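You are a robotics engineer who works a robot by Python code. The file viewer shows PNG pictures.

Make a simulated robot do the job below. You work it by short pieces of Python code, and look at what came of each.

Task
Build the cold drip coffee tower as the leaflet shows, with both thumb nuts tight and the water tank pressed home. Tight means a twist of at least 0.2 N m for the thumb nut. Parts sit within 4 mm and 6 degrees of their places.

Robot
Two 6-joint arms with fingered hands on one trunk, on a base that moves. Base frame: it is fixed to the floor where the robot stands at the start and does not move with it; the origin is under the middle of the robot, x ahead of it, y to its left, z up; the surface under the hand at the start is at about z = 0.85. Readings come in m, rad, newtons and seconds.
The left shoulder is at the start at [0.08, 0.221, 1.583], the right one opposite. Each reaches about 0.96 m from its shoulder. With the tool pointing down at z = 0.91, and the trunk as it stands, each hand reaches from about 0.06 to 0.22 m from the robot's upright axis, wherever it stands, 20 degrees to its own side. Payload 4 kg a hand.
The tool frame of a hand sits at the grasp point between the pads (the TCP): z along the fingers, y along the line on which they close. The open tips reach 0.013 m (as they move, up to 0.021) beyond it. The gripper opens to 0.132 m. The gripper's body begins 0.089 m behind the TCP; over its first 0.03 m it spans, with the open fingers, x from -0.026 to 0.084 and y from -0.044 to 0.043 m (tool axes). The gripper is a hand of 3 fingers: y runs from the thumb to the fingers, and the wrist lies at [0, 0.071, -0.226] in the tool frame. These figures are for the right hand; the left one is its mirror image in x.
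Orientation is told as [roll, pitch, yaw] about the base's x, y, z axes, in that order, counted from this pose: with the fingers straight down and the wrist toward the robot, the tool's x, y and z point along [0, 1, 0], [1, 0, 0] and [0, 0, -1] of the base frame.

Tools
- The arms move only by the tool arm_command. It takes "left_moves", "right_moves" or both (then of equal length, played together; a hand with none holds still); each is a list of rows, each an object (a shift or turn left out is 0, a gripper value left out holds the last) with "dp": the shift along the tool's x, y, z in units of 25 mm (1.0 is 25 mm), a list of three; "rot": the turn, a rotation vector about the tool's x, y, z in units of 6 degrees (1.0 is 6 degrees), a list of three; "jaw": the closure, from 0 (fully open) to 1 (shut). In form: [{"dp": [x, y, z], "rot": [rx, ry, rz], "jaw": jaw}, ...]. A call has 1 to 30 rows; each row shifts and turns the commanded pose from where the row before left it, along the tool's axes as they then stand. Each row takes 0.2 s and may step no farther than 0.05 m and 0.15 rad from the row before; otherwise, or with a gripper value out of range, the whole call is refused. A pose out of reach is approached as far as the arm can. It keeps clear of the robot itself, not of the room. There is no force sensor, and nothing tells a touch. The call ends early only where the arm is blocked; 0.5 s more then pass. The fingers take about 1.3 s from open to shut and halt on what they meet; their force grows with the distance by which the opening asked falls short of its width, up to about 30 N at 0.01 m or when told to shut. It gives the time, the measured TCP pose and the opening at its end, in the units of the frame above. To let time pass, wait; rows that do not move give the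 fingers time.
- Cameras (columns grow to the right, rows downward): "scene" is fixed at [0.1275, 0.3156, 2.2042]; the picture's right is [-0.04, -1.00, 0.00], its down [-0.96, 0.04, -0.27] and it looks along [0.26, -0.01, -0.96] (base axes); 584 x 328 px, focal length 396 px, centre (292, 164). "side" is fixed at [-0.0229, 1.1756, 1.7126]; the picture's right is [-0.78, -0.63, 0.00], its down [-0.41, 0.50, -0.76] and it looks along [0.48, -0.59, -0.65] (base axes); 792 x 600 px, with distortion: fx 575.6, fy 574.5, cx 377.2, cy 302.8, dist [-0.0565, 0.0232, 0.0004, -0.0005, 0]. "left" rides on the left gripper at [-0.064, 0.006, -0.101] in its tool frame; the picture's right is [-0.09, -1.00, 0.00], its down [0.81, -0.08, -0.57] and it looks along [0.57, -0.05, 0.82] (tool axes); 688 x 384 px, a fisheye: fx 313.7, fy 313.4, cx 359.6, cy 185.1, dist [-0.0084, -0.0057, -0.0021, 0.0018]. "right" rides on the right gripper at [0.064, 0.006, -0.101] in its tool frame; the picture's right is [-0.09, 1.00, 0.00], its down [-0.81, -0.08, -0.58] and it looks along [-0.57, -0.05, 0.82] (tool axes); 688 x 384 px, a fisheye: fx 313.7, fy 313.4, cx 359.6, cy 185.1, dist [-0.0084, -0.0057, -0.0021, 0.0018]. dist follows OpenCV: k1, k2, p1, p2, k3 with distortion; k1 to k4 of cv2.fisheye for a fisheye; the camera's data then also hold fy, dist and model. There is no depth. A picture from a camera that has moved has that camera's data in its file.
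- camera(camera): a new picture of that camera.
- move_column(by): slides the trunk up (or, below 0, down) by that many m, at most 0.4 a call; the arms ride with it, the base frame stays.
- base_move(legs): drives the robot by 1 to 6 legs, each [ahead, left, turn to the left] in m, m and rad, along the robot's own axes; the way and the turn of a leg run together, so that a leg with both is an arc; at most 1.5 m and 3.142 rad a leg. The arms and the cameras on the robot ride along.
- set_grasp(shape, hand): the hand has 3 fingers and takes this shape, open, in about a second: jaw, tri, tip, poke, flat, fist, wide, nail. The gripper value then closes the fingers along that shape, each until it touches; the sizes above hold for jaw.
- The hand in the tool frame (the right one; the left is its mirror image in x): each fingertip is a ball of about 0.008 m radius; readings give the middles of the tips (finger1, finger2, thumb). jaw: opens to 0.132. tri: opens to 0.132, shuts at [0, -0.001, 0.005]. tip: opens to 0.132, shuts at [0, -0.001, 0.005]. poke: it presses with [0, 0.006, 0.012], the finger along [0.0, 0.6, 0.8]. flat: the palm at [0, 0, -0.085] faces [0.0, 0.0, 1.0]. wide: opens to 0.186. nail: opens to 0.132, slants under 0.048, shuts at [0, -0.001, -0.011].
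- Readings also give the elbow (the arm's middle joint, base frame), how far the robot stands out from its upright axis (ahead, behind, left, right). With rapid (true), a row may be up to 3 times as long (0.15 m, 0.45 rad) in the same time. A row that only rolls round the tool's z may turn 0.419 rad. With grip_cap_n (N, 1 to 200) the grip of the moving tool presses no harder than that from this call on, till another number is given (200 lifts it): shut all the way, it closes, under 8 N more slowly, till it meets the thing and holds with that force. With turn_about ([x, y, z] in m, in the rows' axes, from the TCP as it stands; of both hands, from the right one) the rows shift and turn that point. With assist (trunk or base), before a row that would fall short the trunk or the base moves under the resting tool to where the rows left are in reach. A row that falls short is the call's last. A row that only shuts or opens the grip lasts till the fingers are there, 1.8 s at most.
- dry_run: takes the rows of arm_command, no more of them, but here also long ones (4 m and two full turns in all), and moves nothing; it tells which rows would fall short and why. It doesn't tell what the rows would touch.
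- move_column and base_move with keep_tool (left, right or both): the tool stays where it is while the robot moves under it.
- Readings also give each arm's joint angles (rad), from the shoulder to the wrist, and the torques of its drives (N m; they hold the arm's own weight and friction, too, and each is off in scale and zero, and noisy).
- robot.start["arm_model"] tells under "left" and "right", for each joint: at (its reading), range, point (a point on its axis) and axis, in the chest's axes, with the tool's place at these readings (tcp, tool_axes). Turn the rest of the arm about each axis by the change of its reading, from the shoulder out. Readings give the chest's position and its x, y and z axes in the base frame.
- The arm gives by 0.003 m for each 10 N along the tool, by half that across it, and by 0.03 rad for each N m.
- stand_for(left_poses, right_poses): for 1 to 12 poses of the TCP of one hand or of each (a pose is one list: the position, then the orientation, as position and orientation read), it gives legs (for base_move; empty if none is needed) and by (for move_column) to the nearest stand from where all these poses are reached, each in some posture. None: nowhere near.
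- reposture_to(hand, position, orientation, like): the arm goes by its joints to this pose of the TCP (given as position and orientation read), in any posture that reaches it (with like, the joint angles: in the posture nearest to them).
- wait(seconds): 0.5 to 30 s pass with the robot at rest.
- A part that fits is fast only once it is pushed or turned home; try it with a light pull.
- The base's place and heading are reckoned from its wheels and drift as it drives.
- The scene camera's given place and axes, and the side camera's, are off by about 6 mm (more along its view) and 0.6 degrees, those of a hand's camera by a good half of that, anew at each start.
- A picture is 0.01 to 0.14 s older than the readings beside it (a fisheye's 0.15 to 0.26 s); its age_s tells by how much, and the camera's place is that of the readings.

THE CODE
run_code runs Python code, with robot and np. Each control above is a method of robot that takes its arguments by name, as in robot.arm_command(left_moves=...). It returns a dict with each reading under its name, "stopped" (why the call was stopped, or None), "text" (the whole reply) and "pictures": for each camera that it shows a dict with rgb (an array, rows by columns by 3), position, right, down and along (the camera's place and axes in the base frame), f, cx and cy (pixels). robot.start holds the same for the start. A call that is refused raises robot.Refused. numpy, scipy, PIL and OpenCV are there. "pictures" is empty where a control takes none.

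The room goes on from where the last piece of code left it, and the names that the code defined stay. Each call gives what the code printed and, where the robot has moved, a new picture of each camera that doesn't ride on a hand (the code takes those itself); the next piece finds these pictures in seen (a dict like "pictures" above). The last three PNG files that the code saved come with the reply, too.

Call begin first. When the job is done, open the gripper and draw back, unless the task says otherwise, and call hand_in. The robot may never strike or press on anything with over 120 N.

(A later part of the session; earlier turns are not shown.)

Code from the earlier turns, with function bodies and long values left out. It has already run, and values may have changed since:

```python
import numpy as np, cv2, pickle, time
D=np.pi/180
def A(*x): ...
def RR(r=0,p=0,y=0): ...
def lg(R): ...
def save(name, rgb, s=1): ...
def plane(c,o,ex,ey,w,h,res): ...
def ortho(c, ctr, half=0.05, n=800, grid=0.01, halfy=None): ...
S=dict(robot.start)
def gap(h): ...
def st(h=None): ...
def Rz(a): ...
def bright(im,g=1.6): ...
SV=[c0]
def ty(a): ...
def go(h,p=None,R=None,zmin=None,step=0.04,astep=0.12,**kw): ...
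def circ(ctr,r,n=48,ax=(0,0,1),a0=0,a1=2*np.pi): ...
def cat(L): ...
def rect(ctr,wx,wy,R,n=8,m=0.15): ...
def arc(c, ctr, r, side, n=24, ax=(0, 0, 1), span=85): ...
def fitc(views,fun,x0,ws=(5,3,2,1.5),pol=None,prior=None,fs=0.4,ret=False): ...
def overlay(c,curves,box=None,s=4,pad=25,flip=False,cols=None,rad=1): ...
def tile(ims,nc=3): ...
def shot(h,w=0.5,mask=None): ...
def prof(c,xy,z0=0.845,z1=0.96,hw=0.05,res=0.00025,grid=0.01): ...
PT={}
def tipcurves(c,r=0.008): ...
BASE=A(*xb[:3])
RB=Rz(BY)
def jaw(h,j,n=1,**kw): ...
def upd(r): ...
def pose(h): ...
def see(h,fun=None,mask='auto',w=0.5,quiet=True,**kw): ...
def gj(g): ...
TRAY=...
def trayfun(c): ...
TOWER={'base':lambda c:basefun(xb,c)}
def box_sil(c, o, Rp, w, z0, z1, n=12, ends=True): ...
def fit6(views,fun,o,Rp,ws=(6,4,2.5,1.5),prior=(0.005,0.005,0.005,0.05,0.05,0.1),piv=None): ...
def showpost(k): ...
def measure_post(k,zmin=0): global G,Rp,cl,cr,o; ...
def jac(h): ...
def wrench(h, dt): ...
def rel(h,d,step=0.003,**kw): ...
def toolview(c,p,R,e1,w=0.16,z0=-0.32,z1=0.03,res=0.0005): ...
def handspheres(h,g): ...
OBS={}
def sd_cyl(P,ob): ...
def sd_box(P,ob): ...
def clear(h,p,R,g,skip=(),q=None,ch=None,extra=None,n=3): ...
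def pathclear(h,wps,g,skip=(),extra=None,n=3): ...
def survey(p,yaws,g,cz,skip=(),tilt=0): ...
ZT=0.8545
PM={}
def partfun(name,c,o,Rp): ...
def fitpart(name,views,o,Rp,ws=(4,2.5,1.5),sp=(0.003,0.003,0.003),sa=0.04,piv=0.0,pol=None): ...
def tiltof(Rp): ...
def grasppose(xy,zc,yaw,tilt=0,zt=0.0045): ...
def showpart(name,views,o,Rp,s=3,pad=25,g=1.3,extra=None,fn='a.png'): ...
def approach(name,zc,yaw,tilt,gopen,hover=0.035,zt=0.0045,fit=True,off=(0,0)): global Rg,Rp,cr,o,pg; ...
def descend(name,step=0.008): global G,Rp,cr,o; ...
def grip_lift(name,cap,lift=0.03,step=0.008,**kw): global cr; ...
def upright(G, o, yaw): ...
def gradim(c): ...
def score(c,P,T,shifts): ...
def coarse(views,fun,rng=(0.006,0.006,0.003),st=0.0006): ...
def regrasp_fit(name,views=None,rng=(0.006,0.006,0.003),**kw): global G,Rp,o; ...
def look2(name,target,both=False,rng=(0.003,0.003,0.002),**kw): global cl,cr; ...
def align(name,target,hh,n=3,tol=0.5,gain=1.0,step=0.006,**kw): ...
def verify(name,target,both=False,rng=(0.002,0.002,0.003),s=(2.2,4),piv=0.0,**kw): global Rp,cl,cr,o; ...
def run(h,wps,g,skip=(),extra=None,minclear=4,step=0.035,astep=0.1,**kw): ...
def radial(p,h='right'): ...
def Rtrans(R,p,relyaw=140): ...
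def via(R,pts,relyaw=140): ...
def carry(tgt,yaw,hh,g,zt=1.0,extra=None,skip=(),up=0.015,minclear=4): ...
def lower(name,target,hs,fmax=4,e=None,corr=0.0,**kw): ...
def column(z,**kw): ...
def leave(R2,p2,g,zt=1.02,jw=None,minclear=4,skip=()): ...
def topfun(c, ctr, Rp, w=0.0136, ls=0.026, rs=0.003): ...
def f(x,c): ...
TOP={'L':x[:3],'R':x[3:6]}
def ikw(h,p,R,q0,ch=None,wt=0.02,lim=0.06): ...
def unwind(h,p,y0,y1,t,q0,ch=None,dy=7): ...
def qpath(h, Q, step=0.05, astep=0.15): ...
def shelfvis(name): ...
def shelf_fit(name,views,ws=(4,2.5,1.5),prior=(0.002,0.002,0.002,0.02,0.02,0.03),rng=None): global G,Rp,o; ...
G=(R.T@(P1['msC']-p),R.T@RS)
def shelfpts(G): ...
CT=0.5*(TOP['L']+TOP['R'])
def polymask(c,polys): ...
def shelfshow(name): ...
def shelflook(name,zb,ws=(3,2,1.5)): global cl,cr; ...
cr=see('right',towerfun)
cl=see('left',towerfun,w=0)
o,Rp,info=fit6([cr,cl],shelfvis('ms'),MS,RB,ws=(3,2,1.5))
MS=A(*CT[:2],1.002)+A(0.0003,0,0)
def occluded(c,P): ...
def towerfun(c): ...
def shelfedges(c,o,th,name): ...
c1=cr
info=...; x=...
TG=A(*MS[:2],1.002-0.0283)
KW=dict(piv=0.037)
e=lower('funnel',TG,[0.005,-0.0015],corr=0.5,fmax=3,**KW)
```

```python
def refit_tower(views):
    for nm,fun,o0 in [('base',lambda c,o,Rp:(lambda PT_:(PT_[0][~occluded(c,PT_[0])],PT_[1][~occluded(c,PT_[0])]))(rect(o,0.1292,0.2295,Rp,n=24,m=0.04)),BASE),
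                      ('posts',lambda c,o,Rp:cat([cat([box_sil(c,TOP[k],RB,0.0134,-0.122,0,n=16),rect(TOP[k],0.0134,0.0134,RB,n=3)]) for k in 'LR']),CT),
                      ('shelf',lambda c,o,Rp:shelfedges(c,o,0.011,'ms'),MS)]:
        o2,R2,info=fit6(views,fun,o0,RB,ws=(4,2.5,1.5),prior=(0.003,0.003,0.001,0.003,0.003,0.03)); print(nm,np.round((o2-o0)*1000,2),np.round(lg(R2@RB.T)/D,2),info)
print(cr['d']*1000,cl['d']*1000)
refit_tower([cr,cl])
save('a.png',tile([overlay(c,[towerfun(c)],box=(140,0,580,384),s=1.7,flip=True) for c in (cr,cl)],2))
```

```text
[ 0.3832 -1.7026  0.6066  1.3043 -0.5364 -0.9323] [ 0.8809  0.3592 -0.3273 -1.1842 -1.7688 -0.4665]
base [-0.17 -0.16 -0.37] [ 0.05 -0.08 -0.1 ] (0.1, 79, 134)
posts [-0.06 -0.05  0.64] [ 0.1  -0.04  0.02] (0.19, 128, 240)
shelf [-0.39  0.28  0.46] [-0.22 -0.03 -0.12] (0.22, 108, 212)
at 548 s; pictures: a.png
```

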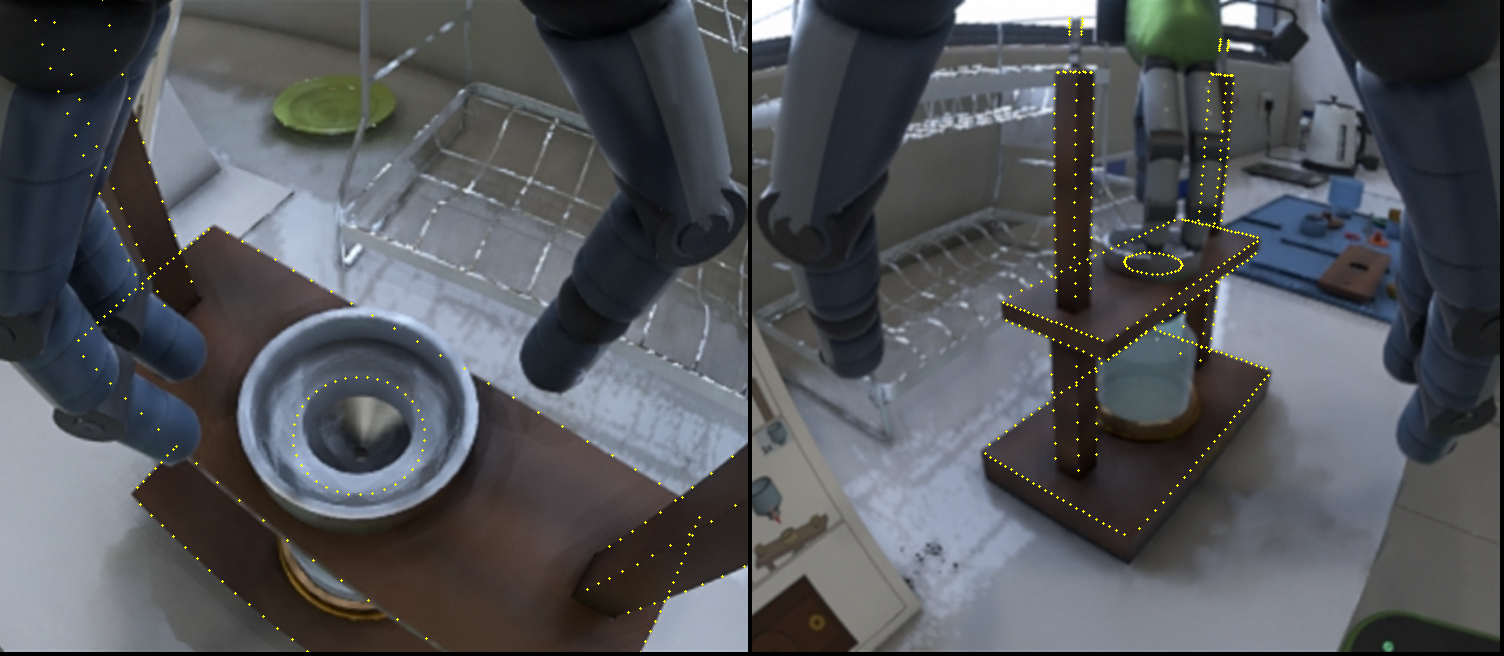

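```python
TOWER.pop('mshole')
verify('funnel',TG,both=False,piv=0.037); print(cr['info'],cr['d']*1000)
rel('right',A(0,0,0.025),0.008)
verify('funnel',TG,both=False,piv=0.037); print(cr['info'],cr['d']*1000)
verify('funnel',TG,both=True,piv=0.037)
save('b.png',tile([ortho(cr,A(*MS[:2],1.0176),0.05,n=600),prof(cl,MS,0.97,1.04,hw=0.05,res=0.00015,grid=0.005)],2))
```

```text
funnel rests at [1.27 0.49 1.1 ] z 0.9748 tilt [-0.1   0.25] (0.21, 122, 156)
(0.12, 85, 270) [ 0.4844 -1.6736  0.6163  1.2666 -0.6337 -0.8205]
funnel rests at [1.31 0.61 1.3 ] z 0.975 tilt [-0.15  0.03] (0.2, 129, 156)
(0.15, 104, 270) [ 1.0136 -1.0882  0.8168  1.4653 -1.3827 -0.3442]
funnel rests at [2.05 1.41 0.19] z 0.9739 tilt [-0.79 -0.77] (0.32, 203, 312)
at 551 s; pictures: scene, side, a.png, b.png
```

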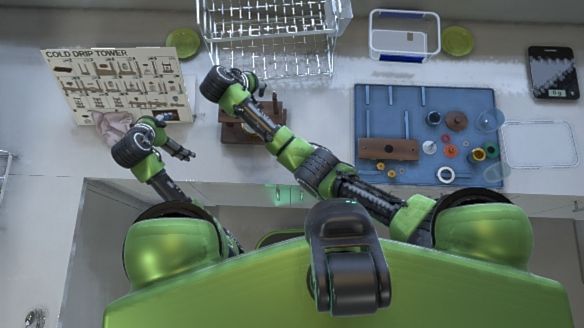

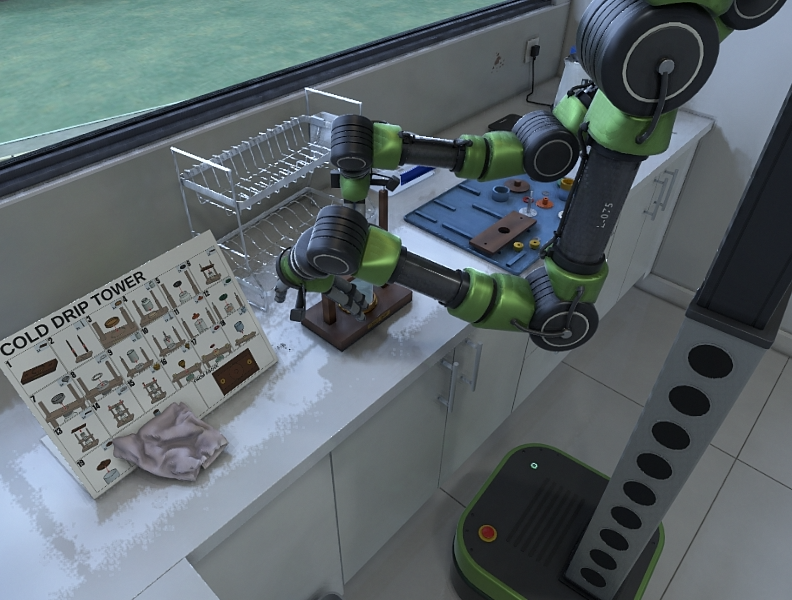

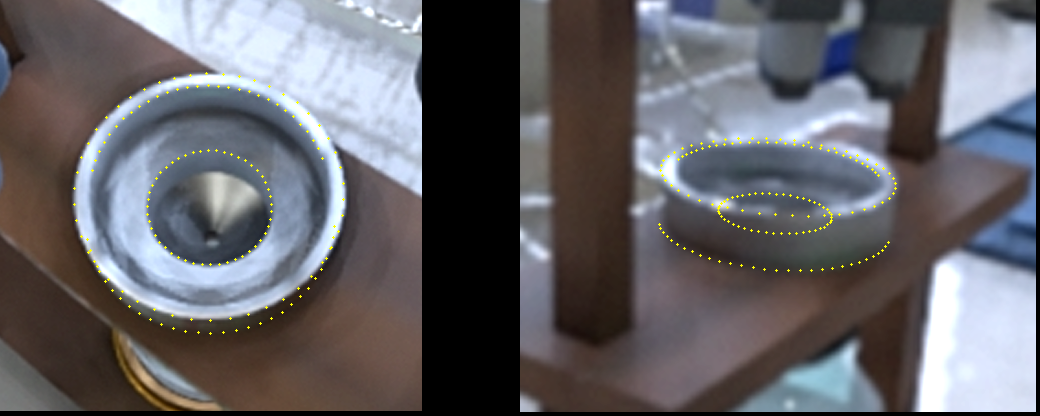

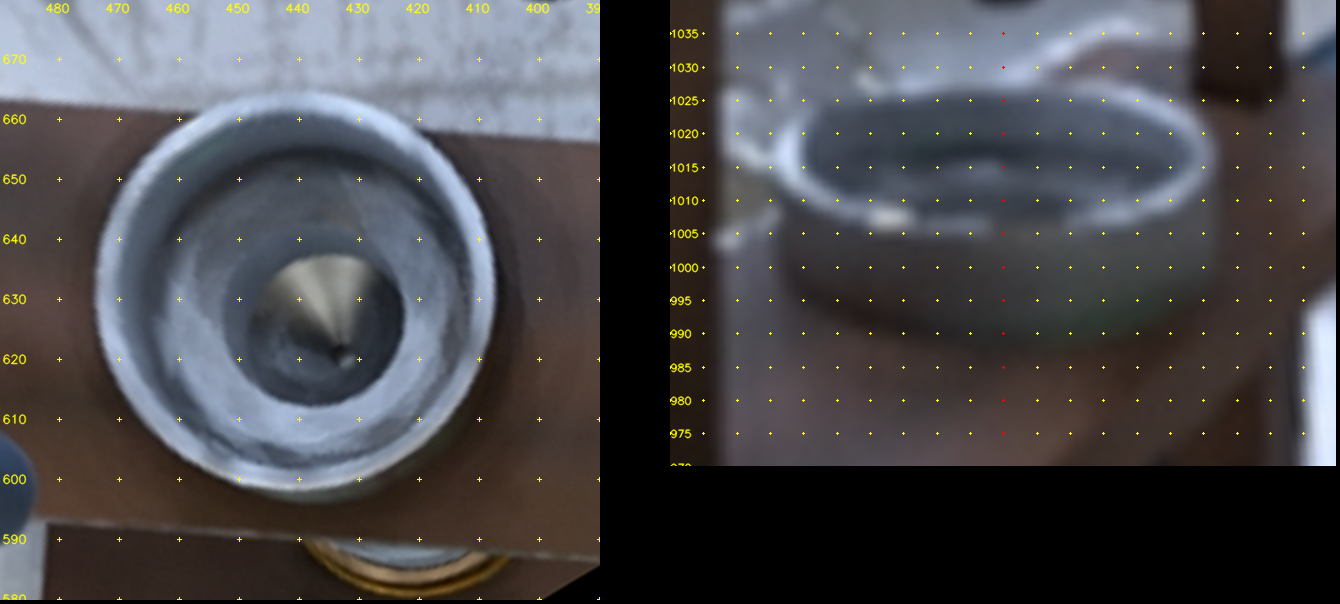

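```python
fo=A(0.6312,0.4405,TG[2]+0.0003)
pg,Rg=grasppose(fo,1.0125,128,0)
go('right',pg,Rg,step=0.008); cr=see('right',towerfun); p,R=pose('right'); G=(R.T@(fo-p),R.T)
jaw('right',1.0,grip_cap_n=10); rel('right',A(0,0,0.002)); e=look2('funnel',TG,**KW)
e=align('funnel',TG,0.002,n=4,tol=0.5,**KW)
rel('right',A(0,0,-0.0012)); jaw('right',gj(0.079)); rel('right',A(0,0,0.03),0.008)
verify('funnel',TG,both=False,piv=0.037); o1=o
verify('funnel',TG,both=True,piv=0.037)
```

```text
funnel in-hand change [ 0.31 -1.26 -0.31] tilt [-0.06  0.79] (0.22, 113, 156)
  offset [1.9  0.28 0.94] loc (0.08, 47, 270) (0.33, 229, 400) gap 0.0577
funnel in-hand change [-0.57  0.03 -0.02] tilt [-0.34  0.04] (0.23, 111, 156)
  offset [1.95 1.09 1.64] loc (0.13, 46, 270) (0.26, 246, 400) gap 0.0577
funnel in-hand change [ 0.03 -0.01 -0.04] tilt [-0.58 -0.03] (0.22, 115, 156)
  offset [-0.59 -0.83  3.24] loc (0.2, 73, 270) (0.29, 248, 400) gap 0.0577
funnel in-hand change [ 0.09  0.03 -0.05] tilt [-0.46 -0.02] (0.22, 112, 156)
  offset [-0.5  -0.58  2.28] loc (0.21, 74, 270) (0.26, 254, 400) gap 0.0577
funnel in-hand change [-0.02  0.    0.05] tilt [-0.48 -0.04] (0.21, 108, 156)
  offset [-0.28 -0.3   2.04] loc (0.2, 73, 270) (0.27, 244, 400) gap 0.0577
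funnel rests at [0.21 0.04 0.77] z 0.9745 tilt [-0.11 -0.04] (0.22, 127, 156)
funnel rests at [0.72 0.58 0.07] z 0.9738 tilt [-0.56 -0.57] (0.31, 193, 312)
at 565 s; pictures: scene, side, a.png
```

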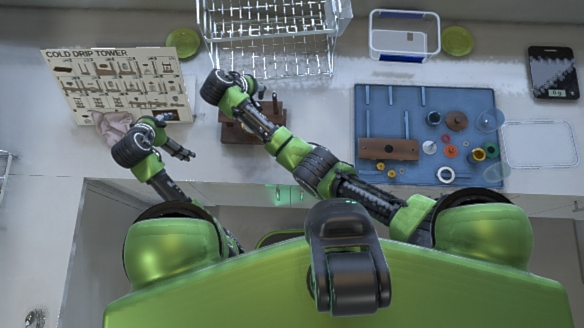

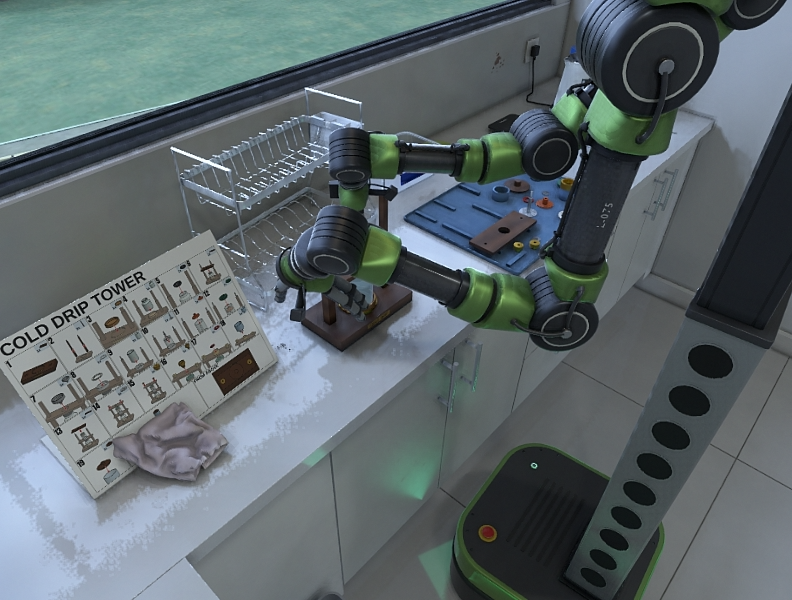

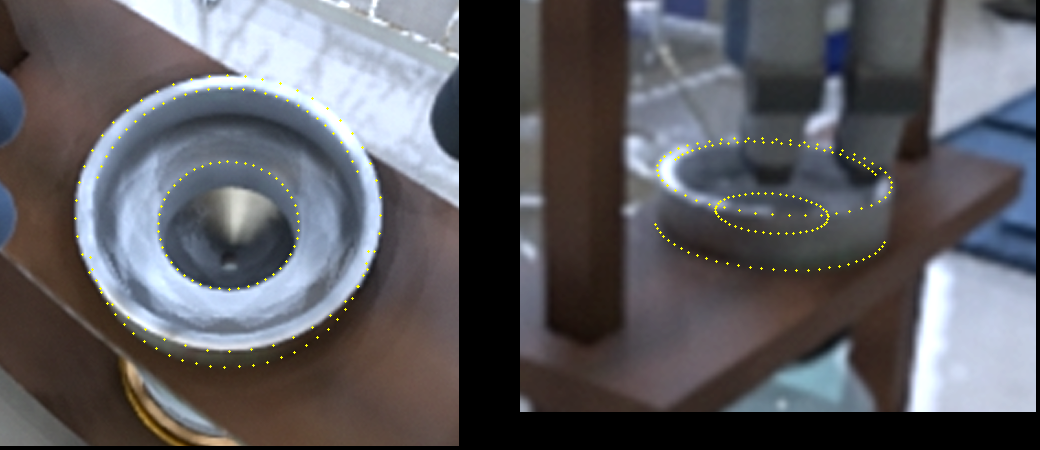

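```python
FC=A(MS[0]+0.0003,MS[1]+0.0002,1.018)
TOWER['funnel']=lambda c:cat([circ(FC,0.0331,48),arc(c,FC,0.0294,-1,24)])
OBS['funnelT']=(*FC[:2],0.033,1.0,1.018)
pg,Rg=grasppose(PT['white'],0.867,48,0)
p,R=pose('right')
wps=[(p+A(-0.02,0.005,0.003),R,gj(0.069)),(p+A(-0.07,0.008,0.005),R),(p+A(-0.12,-0.02,0.005),Rz(12)@R)]+via(R,[(0.54,0.27,1.02),(0.54,0.05,1.0)],135)+[(A(0.46,-0.16,0.97),RR(0,0,90)),(pg+A(0,0,0.08),RR(0,0,60)),(pg+A(0,0,0.04),Rg)]
run('right',wps,0.075)
TRAY.pop('white')
cr=see('right',trayfun,quiet=False); c1=cr
PM['white']=[('far',0.029,0.0100),('near',0.029,0.0075),('near',0.0205,0.010),('far',0.0205,0.0075)]
x,info=fitc([cr,SV[7],SV[8],SV[9],SV[12],SV[16],SV[18]],lambda x,c:cat([arc(c,A(x[0],x[1],x[2]),x[3],-1,ax=(x[6],x[7],1)),arc(c,A(x[0],x[1],x[2]),x[4],1,ax=(x[6],x[7],1)),arc(c,A(x[0],x[1],x[5]),x[3],1,ax=(x[6],x[7],1)),arc(c,A(x[0],x[1],x[5]),x[4],-1,ax=(x[6],x[7],1))]),[*PT['white'],0.8648,0.029,0.0205,0.8625,0,0],ws=(2.5,1.5)); print(x,info)
showpart('white',[cr],A(*PT['white'],ZT),np.eye(3),s=5,g=1.0)
```

```text
plan True [ 0.62  0.01  0.    1.61 -0.7  -1.68 -1.52] [(19.5, 'funnelT', 'finger'), (26.3, 'postR', 'finger'), (30.0, 'postL', 'finger')]
loc right [-0.1  0.1 -0.9  1.8 -1.  -0.1] (0.19, 503, 1044)
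[ 0.4209 -0.2259  0.8646  0.0291  0.0206  0.8641  0.0075 -0.0005] (0.19, 576, 672)
at 574 s; pictures: scene, side, a.png
```

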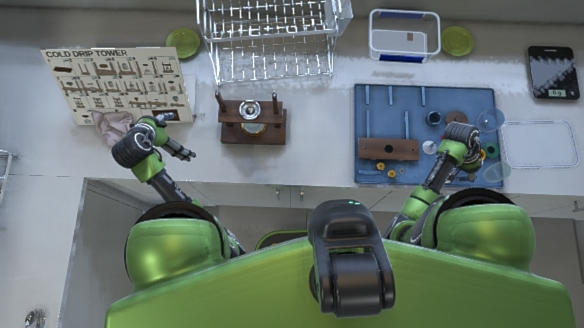

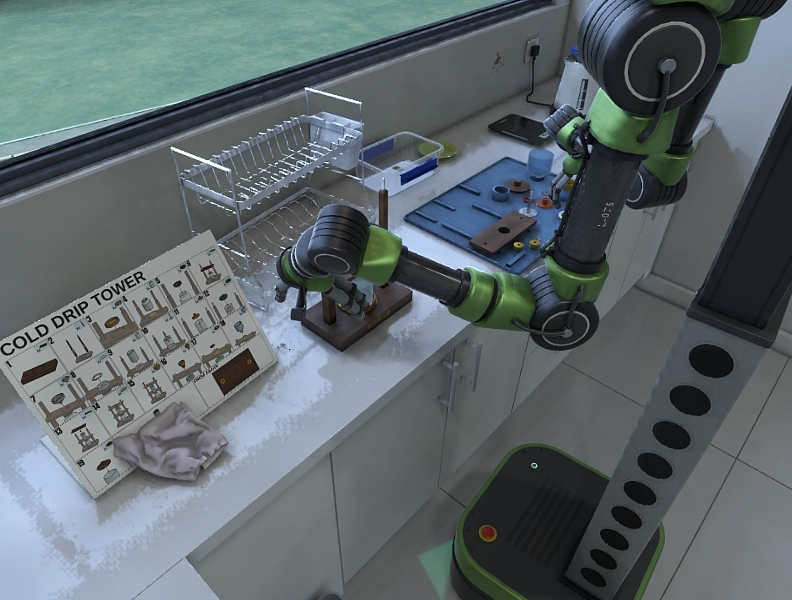

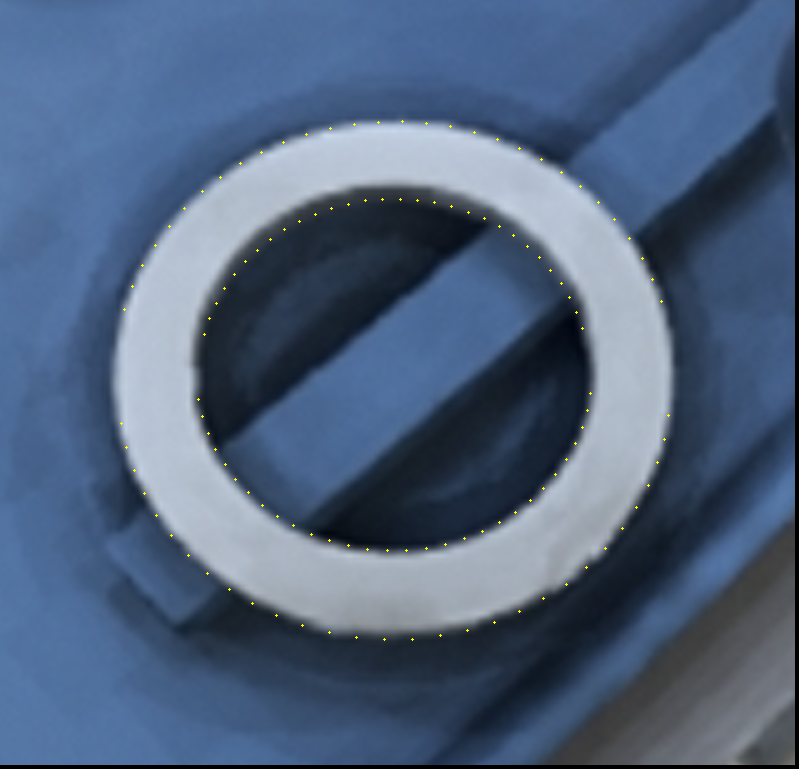

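```python
PM['white']=[('full',0.0291,0.0101),('full',0.0206,0.0101)]
approach('white',0.8658,48,0,0.068,hover=0.02)
descend('white',step=0.005)
grip_lift('white',5,lift=0.024,piv=0.009)
```

```text
loc right [-0.9 -0.8 -0.2  1.7 -0.4  0.3] (0.19, 486, 1044)
white shift [0.0662 0.0749] (0.22, 93, 96)
clear [(41.8, 'filter', 'finger'), (42.4, 'ts', 'finger'), (59.4, 'orange', 'finger')] gap 0.068
loc right [ 0.8 -0.1 -1.   0.9 -0.5  1.2] (0.19, 419, 1044)
err (array([ 0.2019,  1.1779, -0.6608]), array([-0.2288, -0.0999, -0.2255]))
gap 0.0511 [[0.0129, 0.0332, 0.0054], [-0.0122, 0.0343, 0.0045], [-0.0003, -0.034, 0.0036]]
gap 0.0511
white in-hand change [-0.   0.2  0.1] tilt [ 0.05 -0.76] (0.35, 61, 96)
at 580 s; pictures: scene, side, a.png
```

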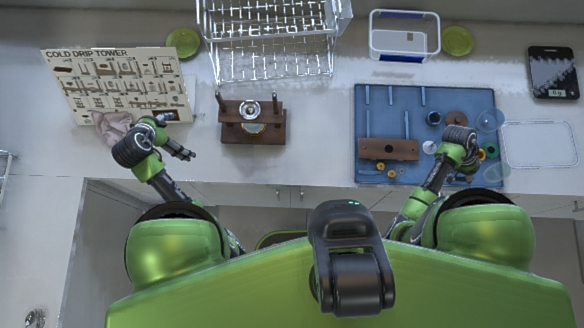

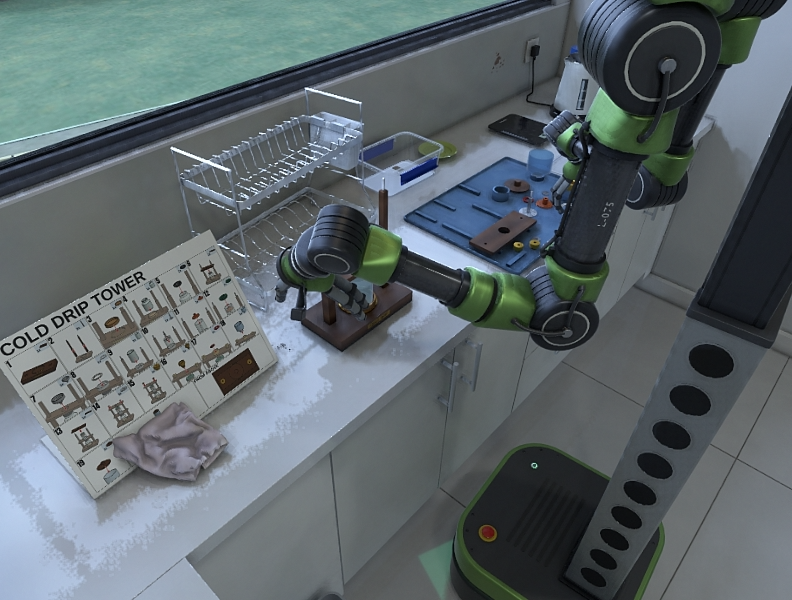

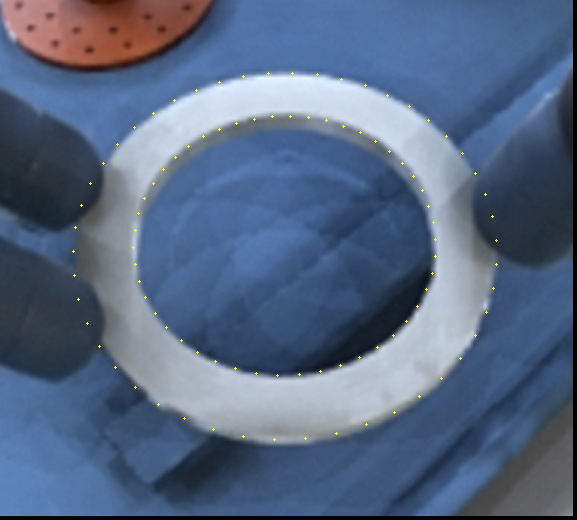

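```python
p,R=pose('right'); run('right',[(p+A(0,0,0.06),Rz(35)@R)],0.055,step=0.015)
TG=A(*FC[:2],0.999); KW=dict(piv=0.009)
carry(TG,128,0.032,0.055,zt=1.02,up=0.01)
e=look2('white',TG,**KW)
go('right',*upright(G,TG+A(0,0,0.022),128),step=0.005); e=look2('white',TG,**KW)
showpart('white',[cr,cl],o,Rp,s=[2.6,5],extra=lambda c:[TOWER['funnel'](c)],pad=35,g=1.0)
```

```text
plan True [ 0.64 -0.1   0.    1.86 -0.6  -1.41 -2.1 ] [(49.0, 'filter', 'finger'), (62.5, 'ts', 'finger'), (66.2, 'orange', 'finger')]
plan True [-0.8   0.73  0.    0.94 -0.71 -1.73 -1.53] [(16.2, 'funnelT', 'finger'), (25.1, 'postL', 'finger'), (28.0, 'postR', 'finger')]
white in-hand change [ 5.7  -2.58  9.88] tilt [ 4.15 12.22] (0.26, 17, 96)
  offset [-2.14 -6.42 21.86] loc (0.22, 98, 340) (0.33, 288, 472) gap 0.0
white in-hand change [ 5.18 -2.13  2.94] tilt [0.32 6.75] (0.36, 16, 96)
  offset [-2.06 -4.93 17.22] loc (0.22, 105, 342) (0.31, 289, 472) gap 0.0
at 594 s; pictures: scene, side, a.png
```

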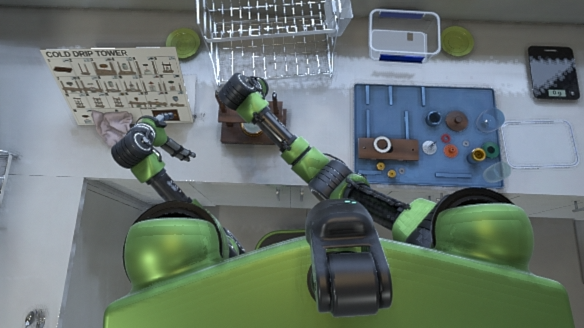

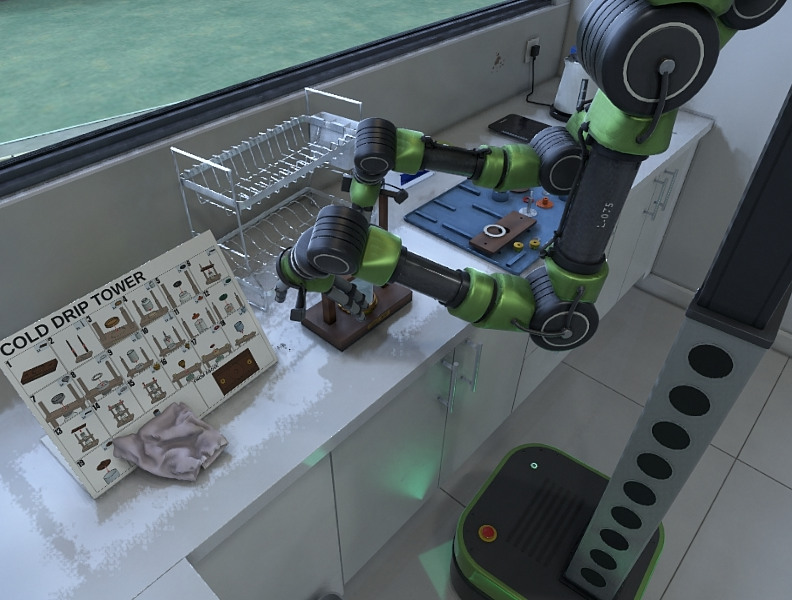

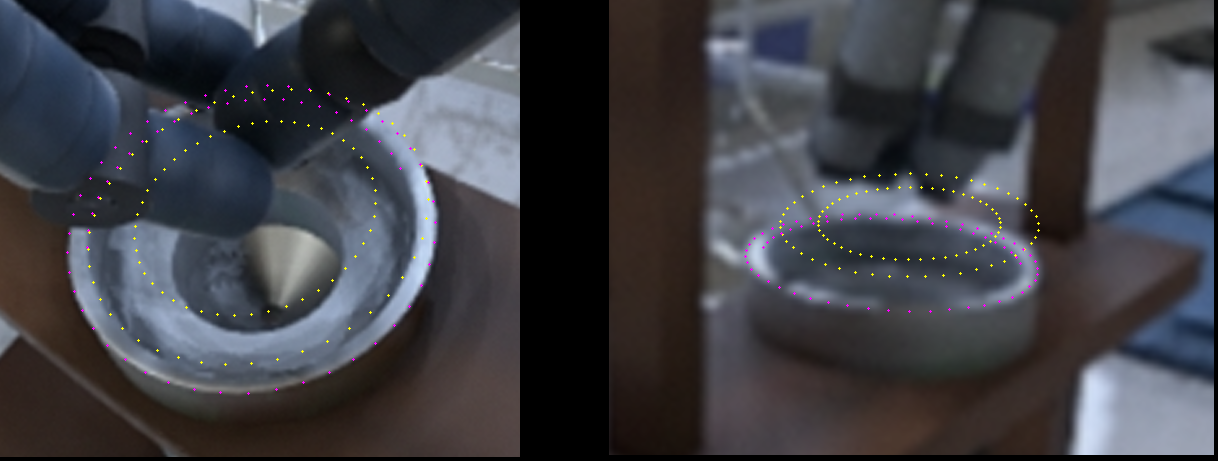

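```python
st('right'); p,R=pose('right'); print(clear('right',p,R,0.0,n=4))
run('right',[(p+A(0,0,0.03),R),(A(0.63,0.44,1.08),RR(0,0,128))],0.0,minclear=0,step=0.01,astep=0.05)
jaw('right',gj(0.09),grip_cap_n=200)
verify('funnel',A(*FC[:2],0.9742),both=True,piv=0.037); refit_tower([cr,cl])
leave(RR(0,0,130),A(0.53,-0.03,0.95),0.09)
cr=see('right',trayfun,quiet=False)
save('b.png',ortho(cr,A(0.53,-0.02,0.8765),0.06,halfy=0.09,n=900))
```

```text
right p [0.6324 0.4384 1.0475] rpy [-11.3  -6.8 128.4] gap 0.0 q [-0.763, 0.555, 0.0, 1.255, -0.6, -1.67, -1.501] t 593.8 stopped None
[(12.1, 'postR', 'cam'), (12.7, 'studR', 'body'), (15.0, 'funnelT', 'finger'), (31.0, 'msT', 'finger')]
plan True [-0.79  0.73  0.    1.03 -0.71 -1.8  -1.59] [(13.9, 'studR', 'body'), (16.3, 'postR', 'cam'), (25.0, 'funnelT', 'finger')]
funnel rests at [ 0.24  0.41 -0.26] z 0.9739 tilt [-0.34 -0.64] (0.27, 205, 312)
base [-0.1   0.04 -0.33] [-0.15 -0.27 -0.05] (0.1, 82, 132)
posts [-0.06 -0.    1.1 ] [ 0.13 -0.09  0.  ] (0.22, 145, 240)
shelf [-0.13  0.08  0.36] [-0.09  0.12 -0.1 ] (0.21, 122, 212)
plan True [ 0.08 -0.13  0.    1.87 -0.5  -1.25 -2.31] [(24.8, 'postR', 'finger'), (30.5, 'postL', 'finger'), (31.3, 'studR', 'finger')]
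loc right [ 0.3  0.4 -0.2  1.  -0.2  0.4] (0.23, 170, 1044)
at 604 s; pictures: scene, side, a.png, b.png
```

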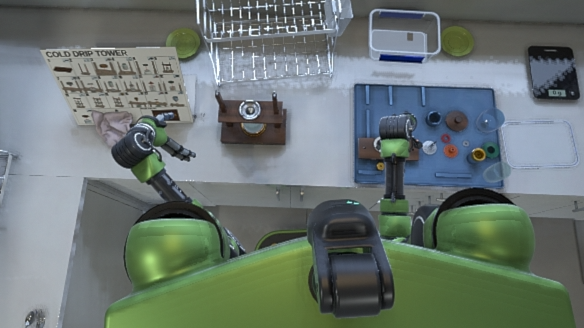

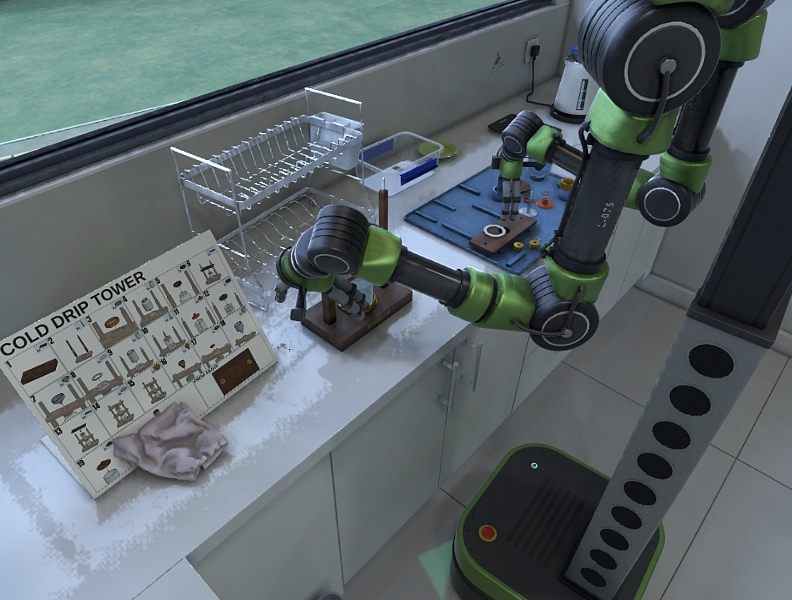

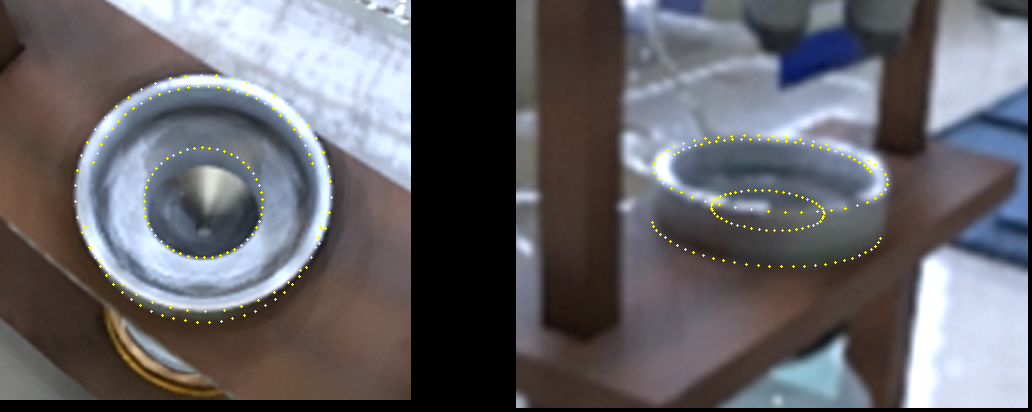

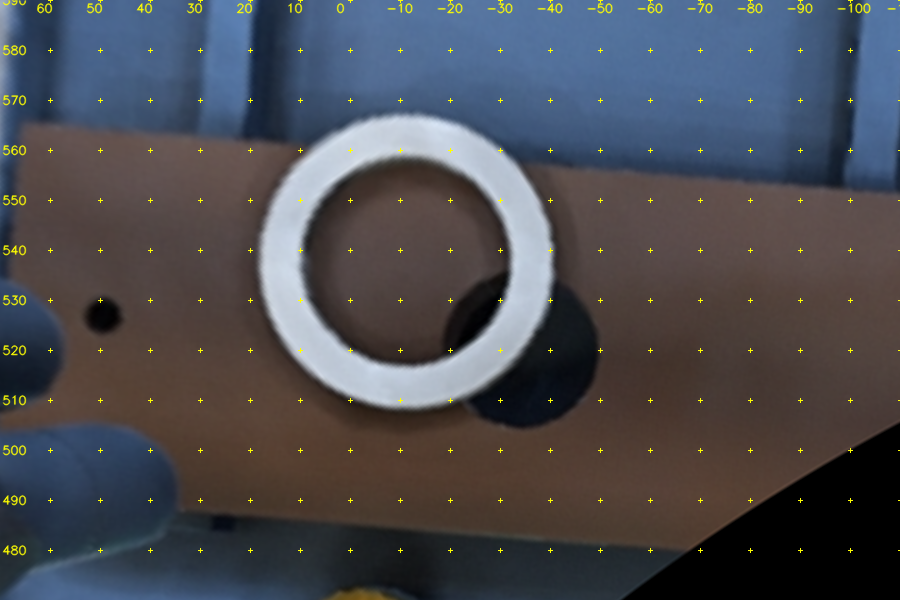

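```python
r=upd(robot.set_grasp(shape='nail',hand='right')); print(r['text'].split('right_position')[1][:420])
ims=[]
for j in [0.5,0.63,0.7,0.78,0.86,0.93,1.0]:
    jaw('right',j); upd(robot.wait(seconds=0.5)); print(j,gap('right'),S['right_fingertips'])
    if j in (0.63,0.78,0.93,1.0): c=shot('right',0); ims.append(overlay(c,tipcurves(c),box=(220,90,520,300),s=2.4,flip=True))
save('a.png',tile(ims,2))
```

```text
: [0.5296, -0.0305, 0.9516]
right_orientation: [0.007, -0.005, 2.268]
right_finger_gap: 0.1309
right_shape: nail
right_fingertips: [[0.012, 0.0737, 0.0051], [-0.0118, 0.0723, 0.0053], [0.0003, -0.0741, 0.0042]]
right_joint angles: [0.08, -0.138, 0.0, 1.887, -0.504, -1.264, -2.314]
right_joint torques: [-0.13, 6.92, -1.1, 7.37, -0.15, 0.34, -0.03]
right_elbow: [0.1404, 0.0511, 1.1535]
trunk travel left (down, up): [-0
0.5 0.0663 [[0.0114, 0.0417, 0.0012], [-0.0119, 0.0416, 0.0008], [-0.0006, -0.0424, 0.0009]]
0.63 0.049 [[0.0114, 0.0321, -0.0099], [-0.012, 0.0311, -0.0102], [0.0001, -0.0342, -0.0109]]
0.7 0.039 [[0.0113, 0.0284, -0.0111], [-0.0124, 0.0271, -0.0113], [0.0006, -0.0288, -0.012]]
0.78 0.0291 [[0.0119, 0.0229, -0.0113], [-0.0124, 0.0219, -0.011], [0.0002, -0.0233, -0.0119]]
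0.86 0.0188 [[0.0116, 0.0171, -0.0113], [-0.0123, 0.0174, -0.0116], [-0.0001, -0.0176, -0.0122]]
0.93 0.0088 [[0.0111, 0.0119, -0.0108], [-0.0121, 0.0132, -0.0104], [0.0003, -0.0138, -0.0123]]
1.0 0.0001 [[0.0114, 0.0008, -0.0142], [-0.0121, 0.0015, -0.0144], [-0.0001, 0.0007, -0.0169]]
at 616 s; pictures: scene, side, a.png
```

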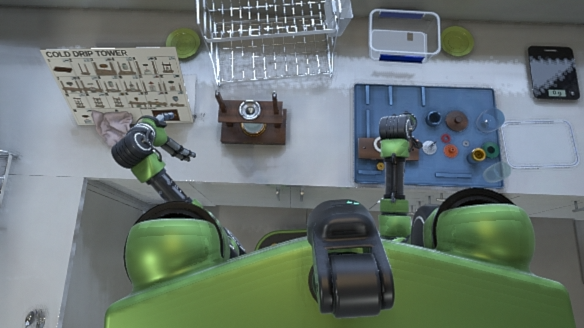

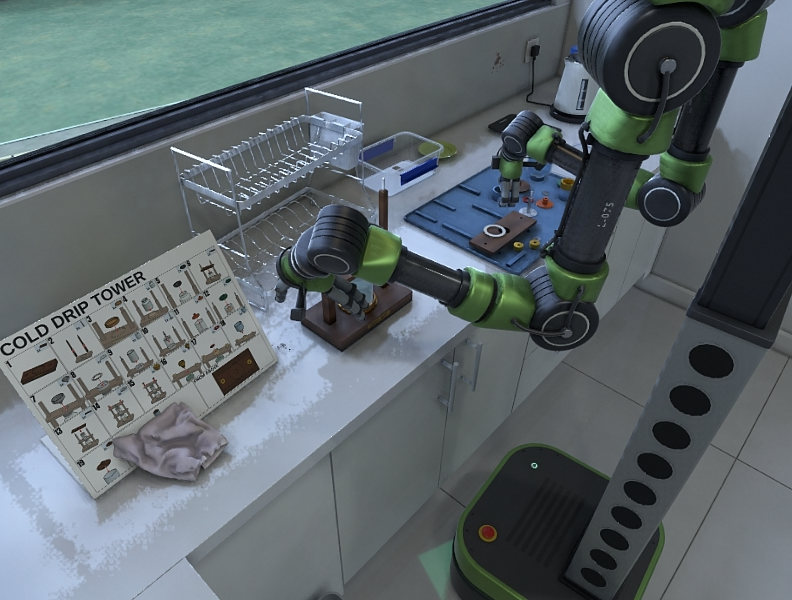

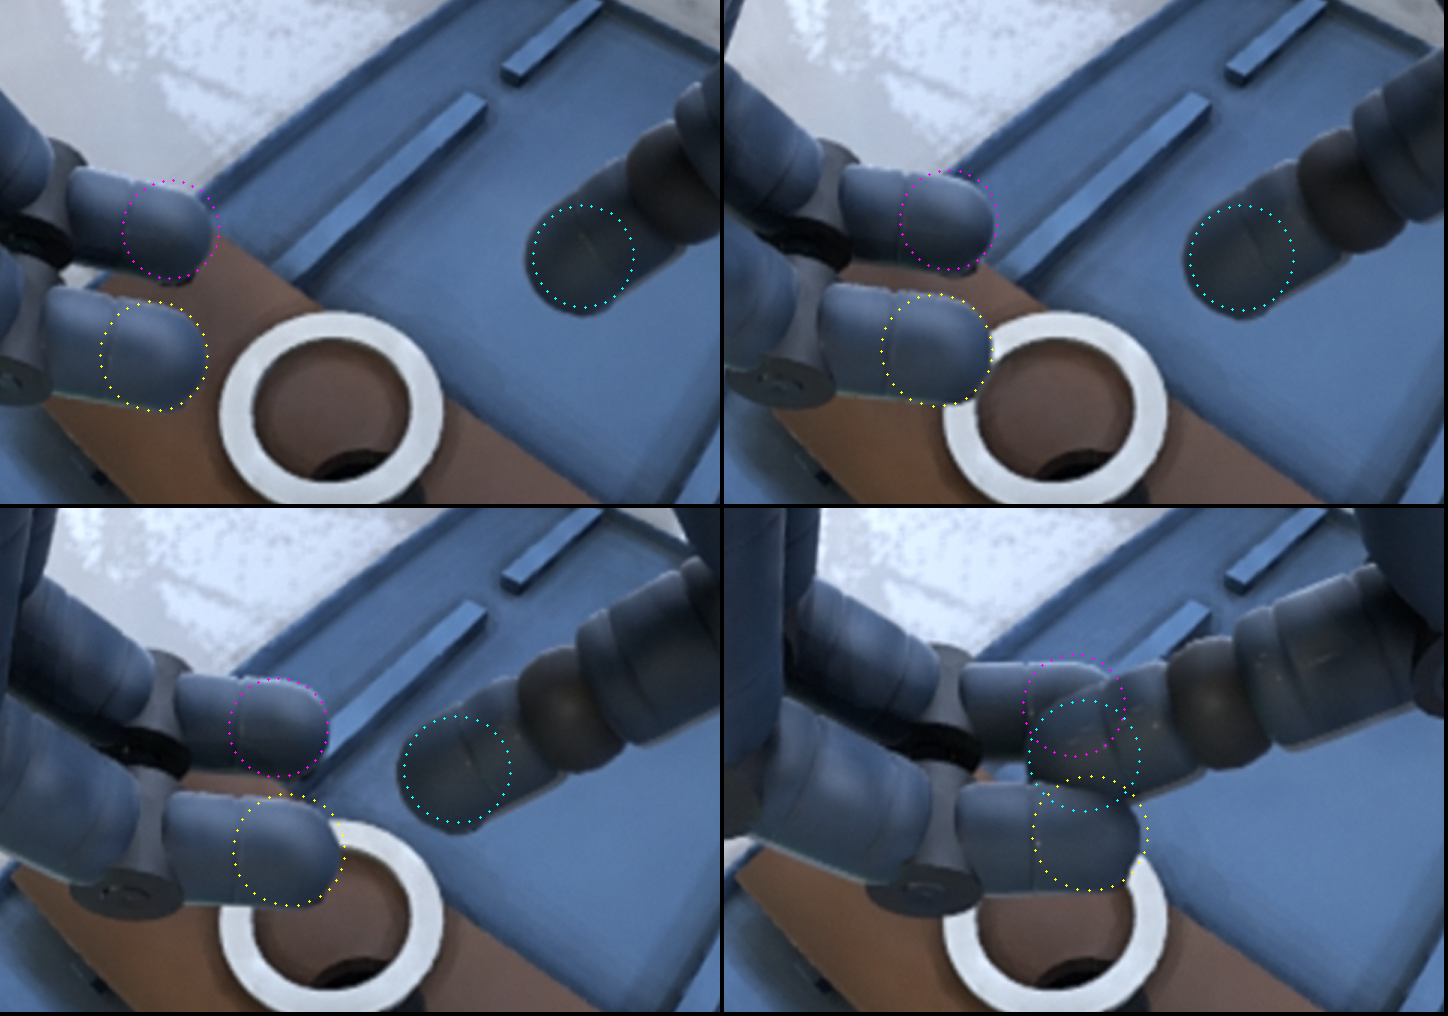

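```python
run('right',[(A(0.52,0.15,1.03),RR(0,0,150),0.5),(A(0.47,0.38,1.10),RR(0,0,180))],0.07)
ims=[]
for j in [0.53,0.58,0.76,0.9]:
    jaw('right',j); cr=see('right'); cl=see('left',towerfun,w=0); p,R=pose('right'); print(gap('right'),S['right_fingertips'])
    res=0.00016
    im=plane(cl,p+R@A(0,-0.06,-0.05),R[:,1],R[:,2],0.12,0.07,res).copy()
    for y in np.arange(-60,60,10):
        u=int((y+60)/1000/res); cv2.putText(im,str(y),(u-10,10),0,0.35,(255,255,0),1)
        for z in np.arange(-50,20,10):
            v=int((z+50)/1000/res); cv2.drawMarker(im,(u,v),(255,255,0),cv2.MARKER_CROSS,4,1); cv2.putText(im,str(z),(0,v+4),0,0.35,(255,255,0),1)
    ims.append(bright(im,1.3))
print(R.T@(cl['position']-p)); save('a.png',tile(ims,2))
```

```text
plan True [-0.92  0.18  0.    1.97 -0.54 -1.67 -2.41] [(69.6, 'ts', 'finger'), (70.2, 'postR', 'finger'), (74.0, 'nut1', 'finger')]
0.0624 [[0.0127, 0.0386, -0.0013], [-0.0119, 0.038, -0.0009], [-0.0001, -0.0396, -0.0023]]
0.0554 [[0.0119, 0.0351, -0.0062], [-0.0128, 0.0363, -0.006], [0.0001, -0.0369, -0.0071]]
0.0313 [[0.0119, 0.0238, -0.0103], [-0.0125, 0.0239, -0.0109], [0.0005, -0.0247, -0.0115]]
0.0135 [[0.0113, 0.0154, -0.0113], [-0.0122, 0.0151, -0.0114], [-0.0001, -0.0156, -0.0122]]
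[-0.3615 -0.0125 -0.0375]
at 629 s; pictures: scene, side, a.png
```

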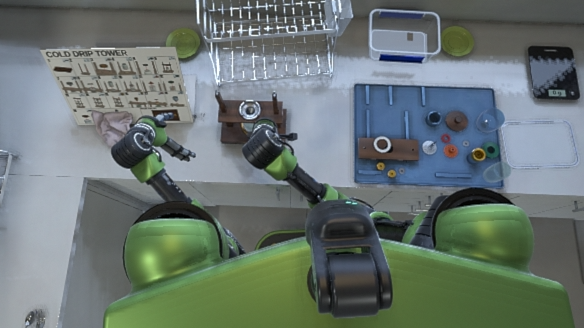

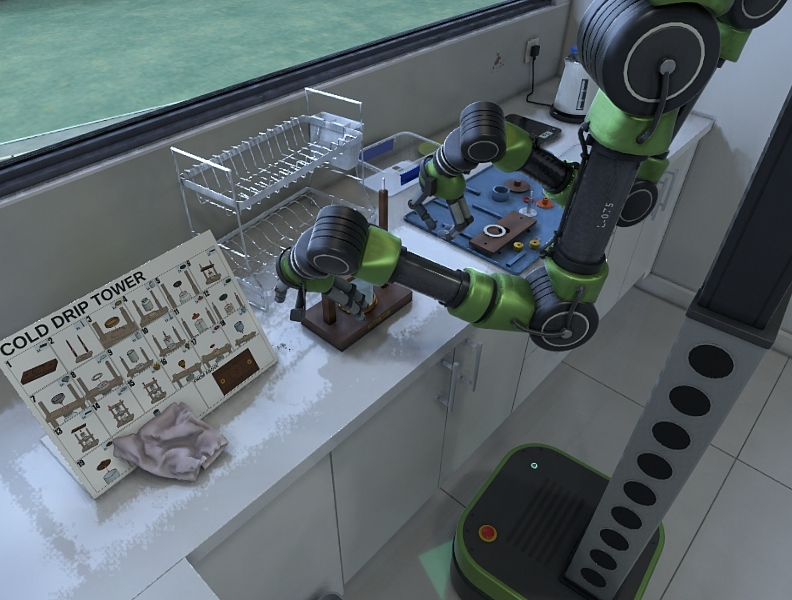

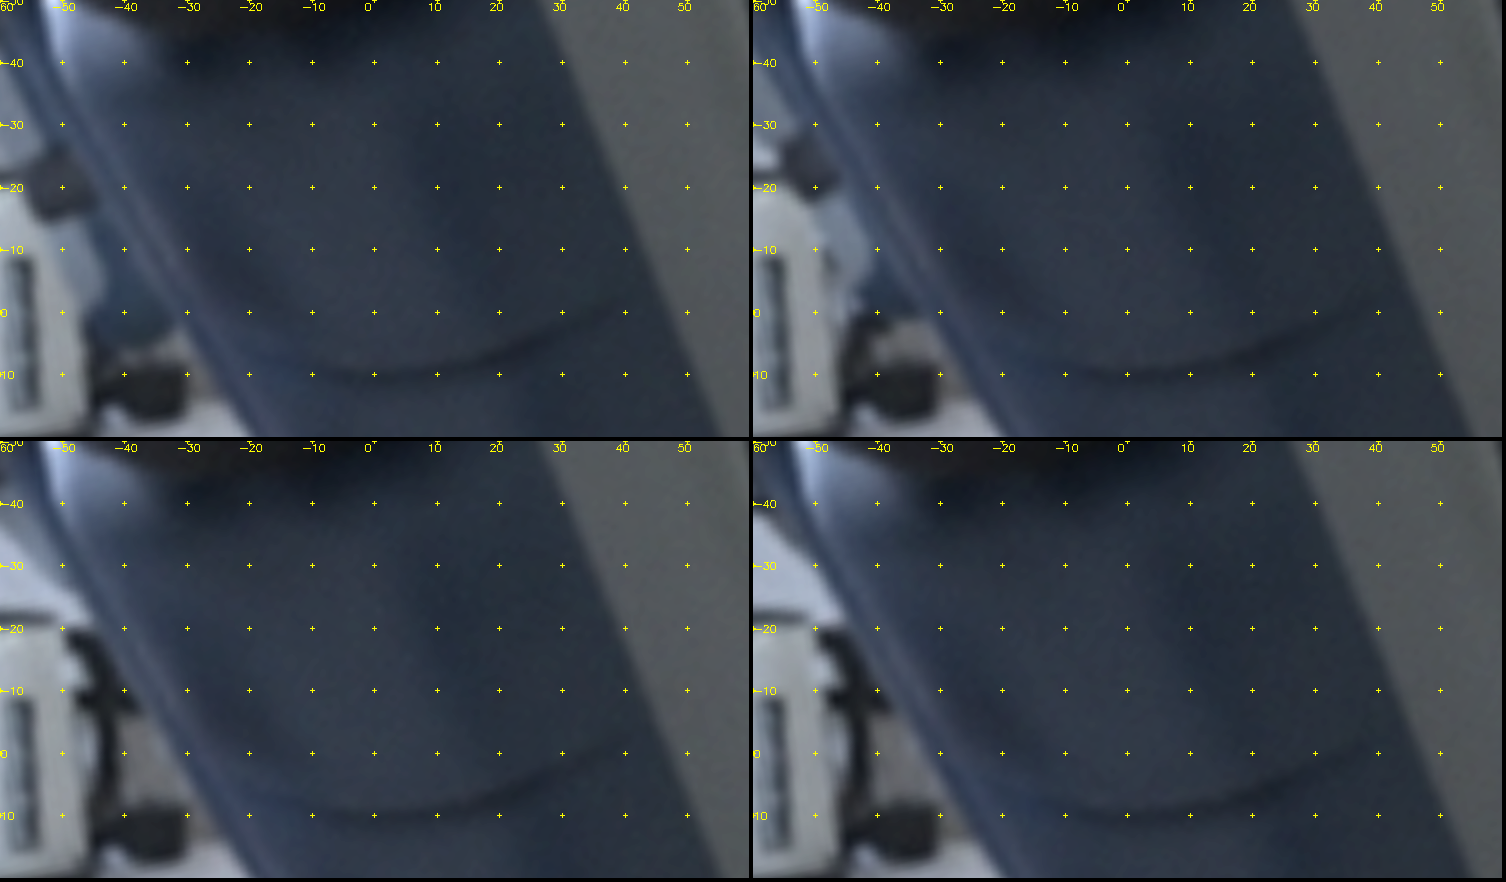

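```python
run('left',[(A(0.50,0.66,1.07),RR(0,0,-180)@ty(30))],0.132)
run('right',[(A(0.50,0.53,1.085),RR(0,0,180))],0.07)
ims=[]
for j in [0.53,0.58,0.76,0.9]:
    jaw('right',j); cr=see('right'); cl=see('left',None,w=0); p,R=pose('right'); print(gap('right'),S['right_fingertips'])
    res=0.00016
    im=plane(cl,p+R@A(0,-0.06,-0.05),R[:,1],R[:,2],0.12,0.07,res).copy()
    for y in np.arange(-60,60,10):
        u=int((y+60)/1000/res); cv2.putText(im,str(y),(u-10,10),0,0.35,(255,255,0),1)
        for z in np.arange(-50,20,10):
            v=int((z+50)/1000/res); cv2.drawMarker(im,(u,v),(255,255,0),cv2.MARKER_CROSS,4,1); cv2.putText(im,str(z),(0,v+4),0,0.35,(255,255,0),1)
    ims.append(bright(im,1.3))
print(R.T@(cl['position']-p)); save('a.png',tile(ims,2))
```

```text
plan True [ 0.79  0.08  0.    1.91 -2.32  1.68 -0.37] [(122.4, 'msT', 'finger'), (129.5, 'postL', 'finger'), (145.3, 'postlowL', 'finger')]
plan True [-1.04  0.52  0.    1.41 -0.59 -1.54 -2.2 ] [(58.9, 'postL', 'finger'), (65.4, 'studL', 'finger'), (82.8, 'postR', 'finger')]
0.0621 [[0.0123, 0.0391, -0.0011], [-0.0116, 0.0393, -0.001], [0.0002, -0.0396, -0.0024]]
0.056 [[0.0122, 0.0353, -0.0044], [-0.0123, 0.0357, -0.0056], [0.0002, -0.0367, -0.0066]]
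0.032 [[0.0121, 0.0241, -0.0099], [-0.0124, 0.0239, -0.0114], [-0.0001, -0.0245, -0.0119]]
0.0135 [[0.0117, 0.0143, -0.0115], [-0.0116, 0.0151, -0.0121], [0.0001, -0.0161, -0.0121]]
[-0.2374  0.0066 -0.0401]
at 640 s; pictures: scene, side, a.png
```

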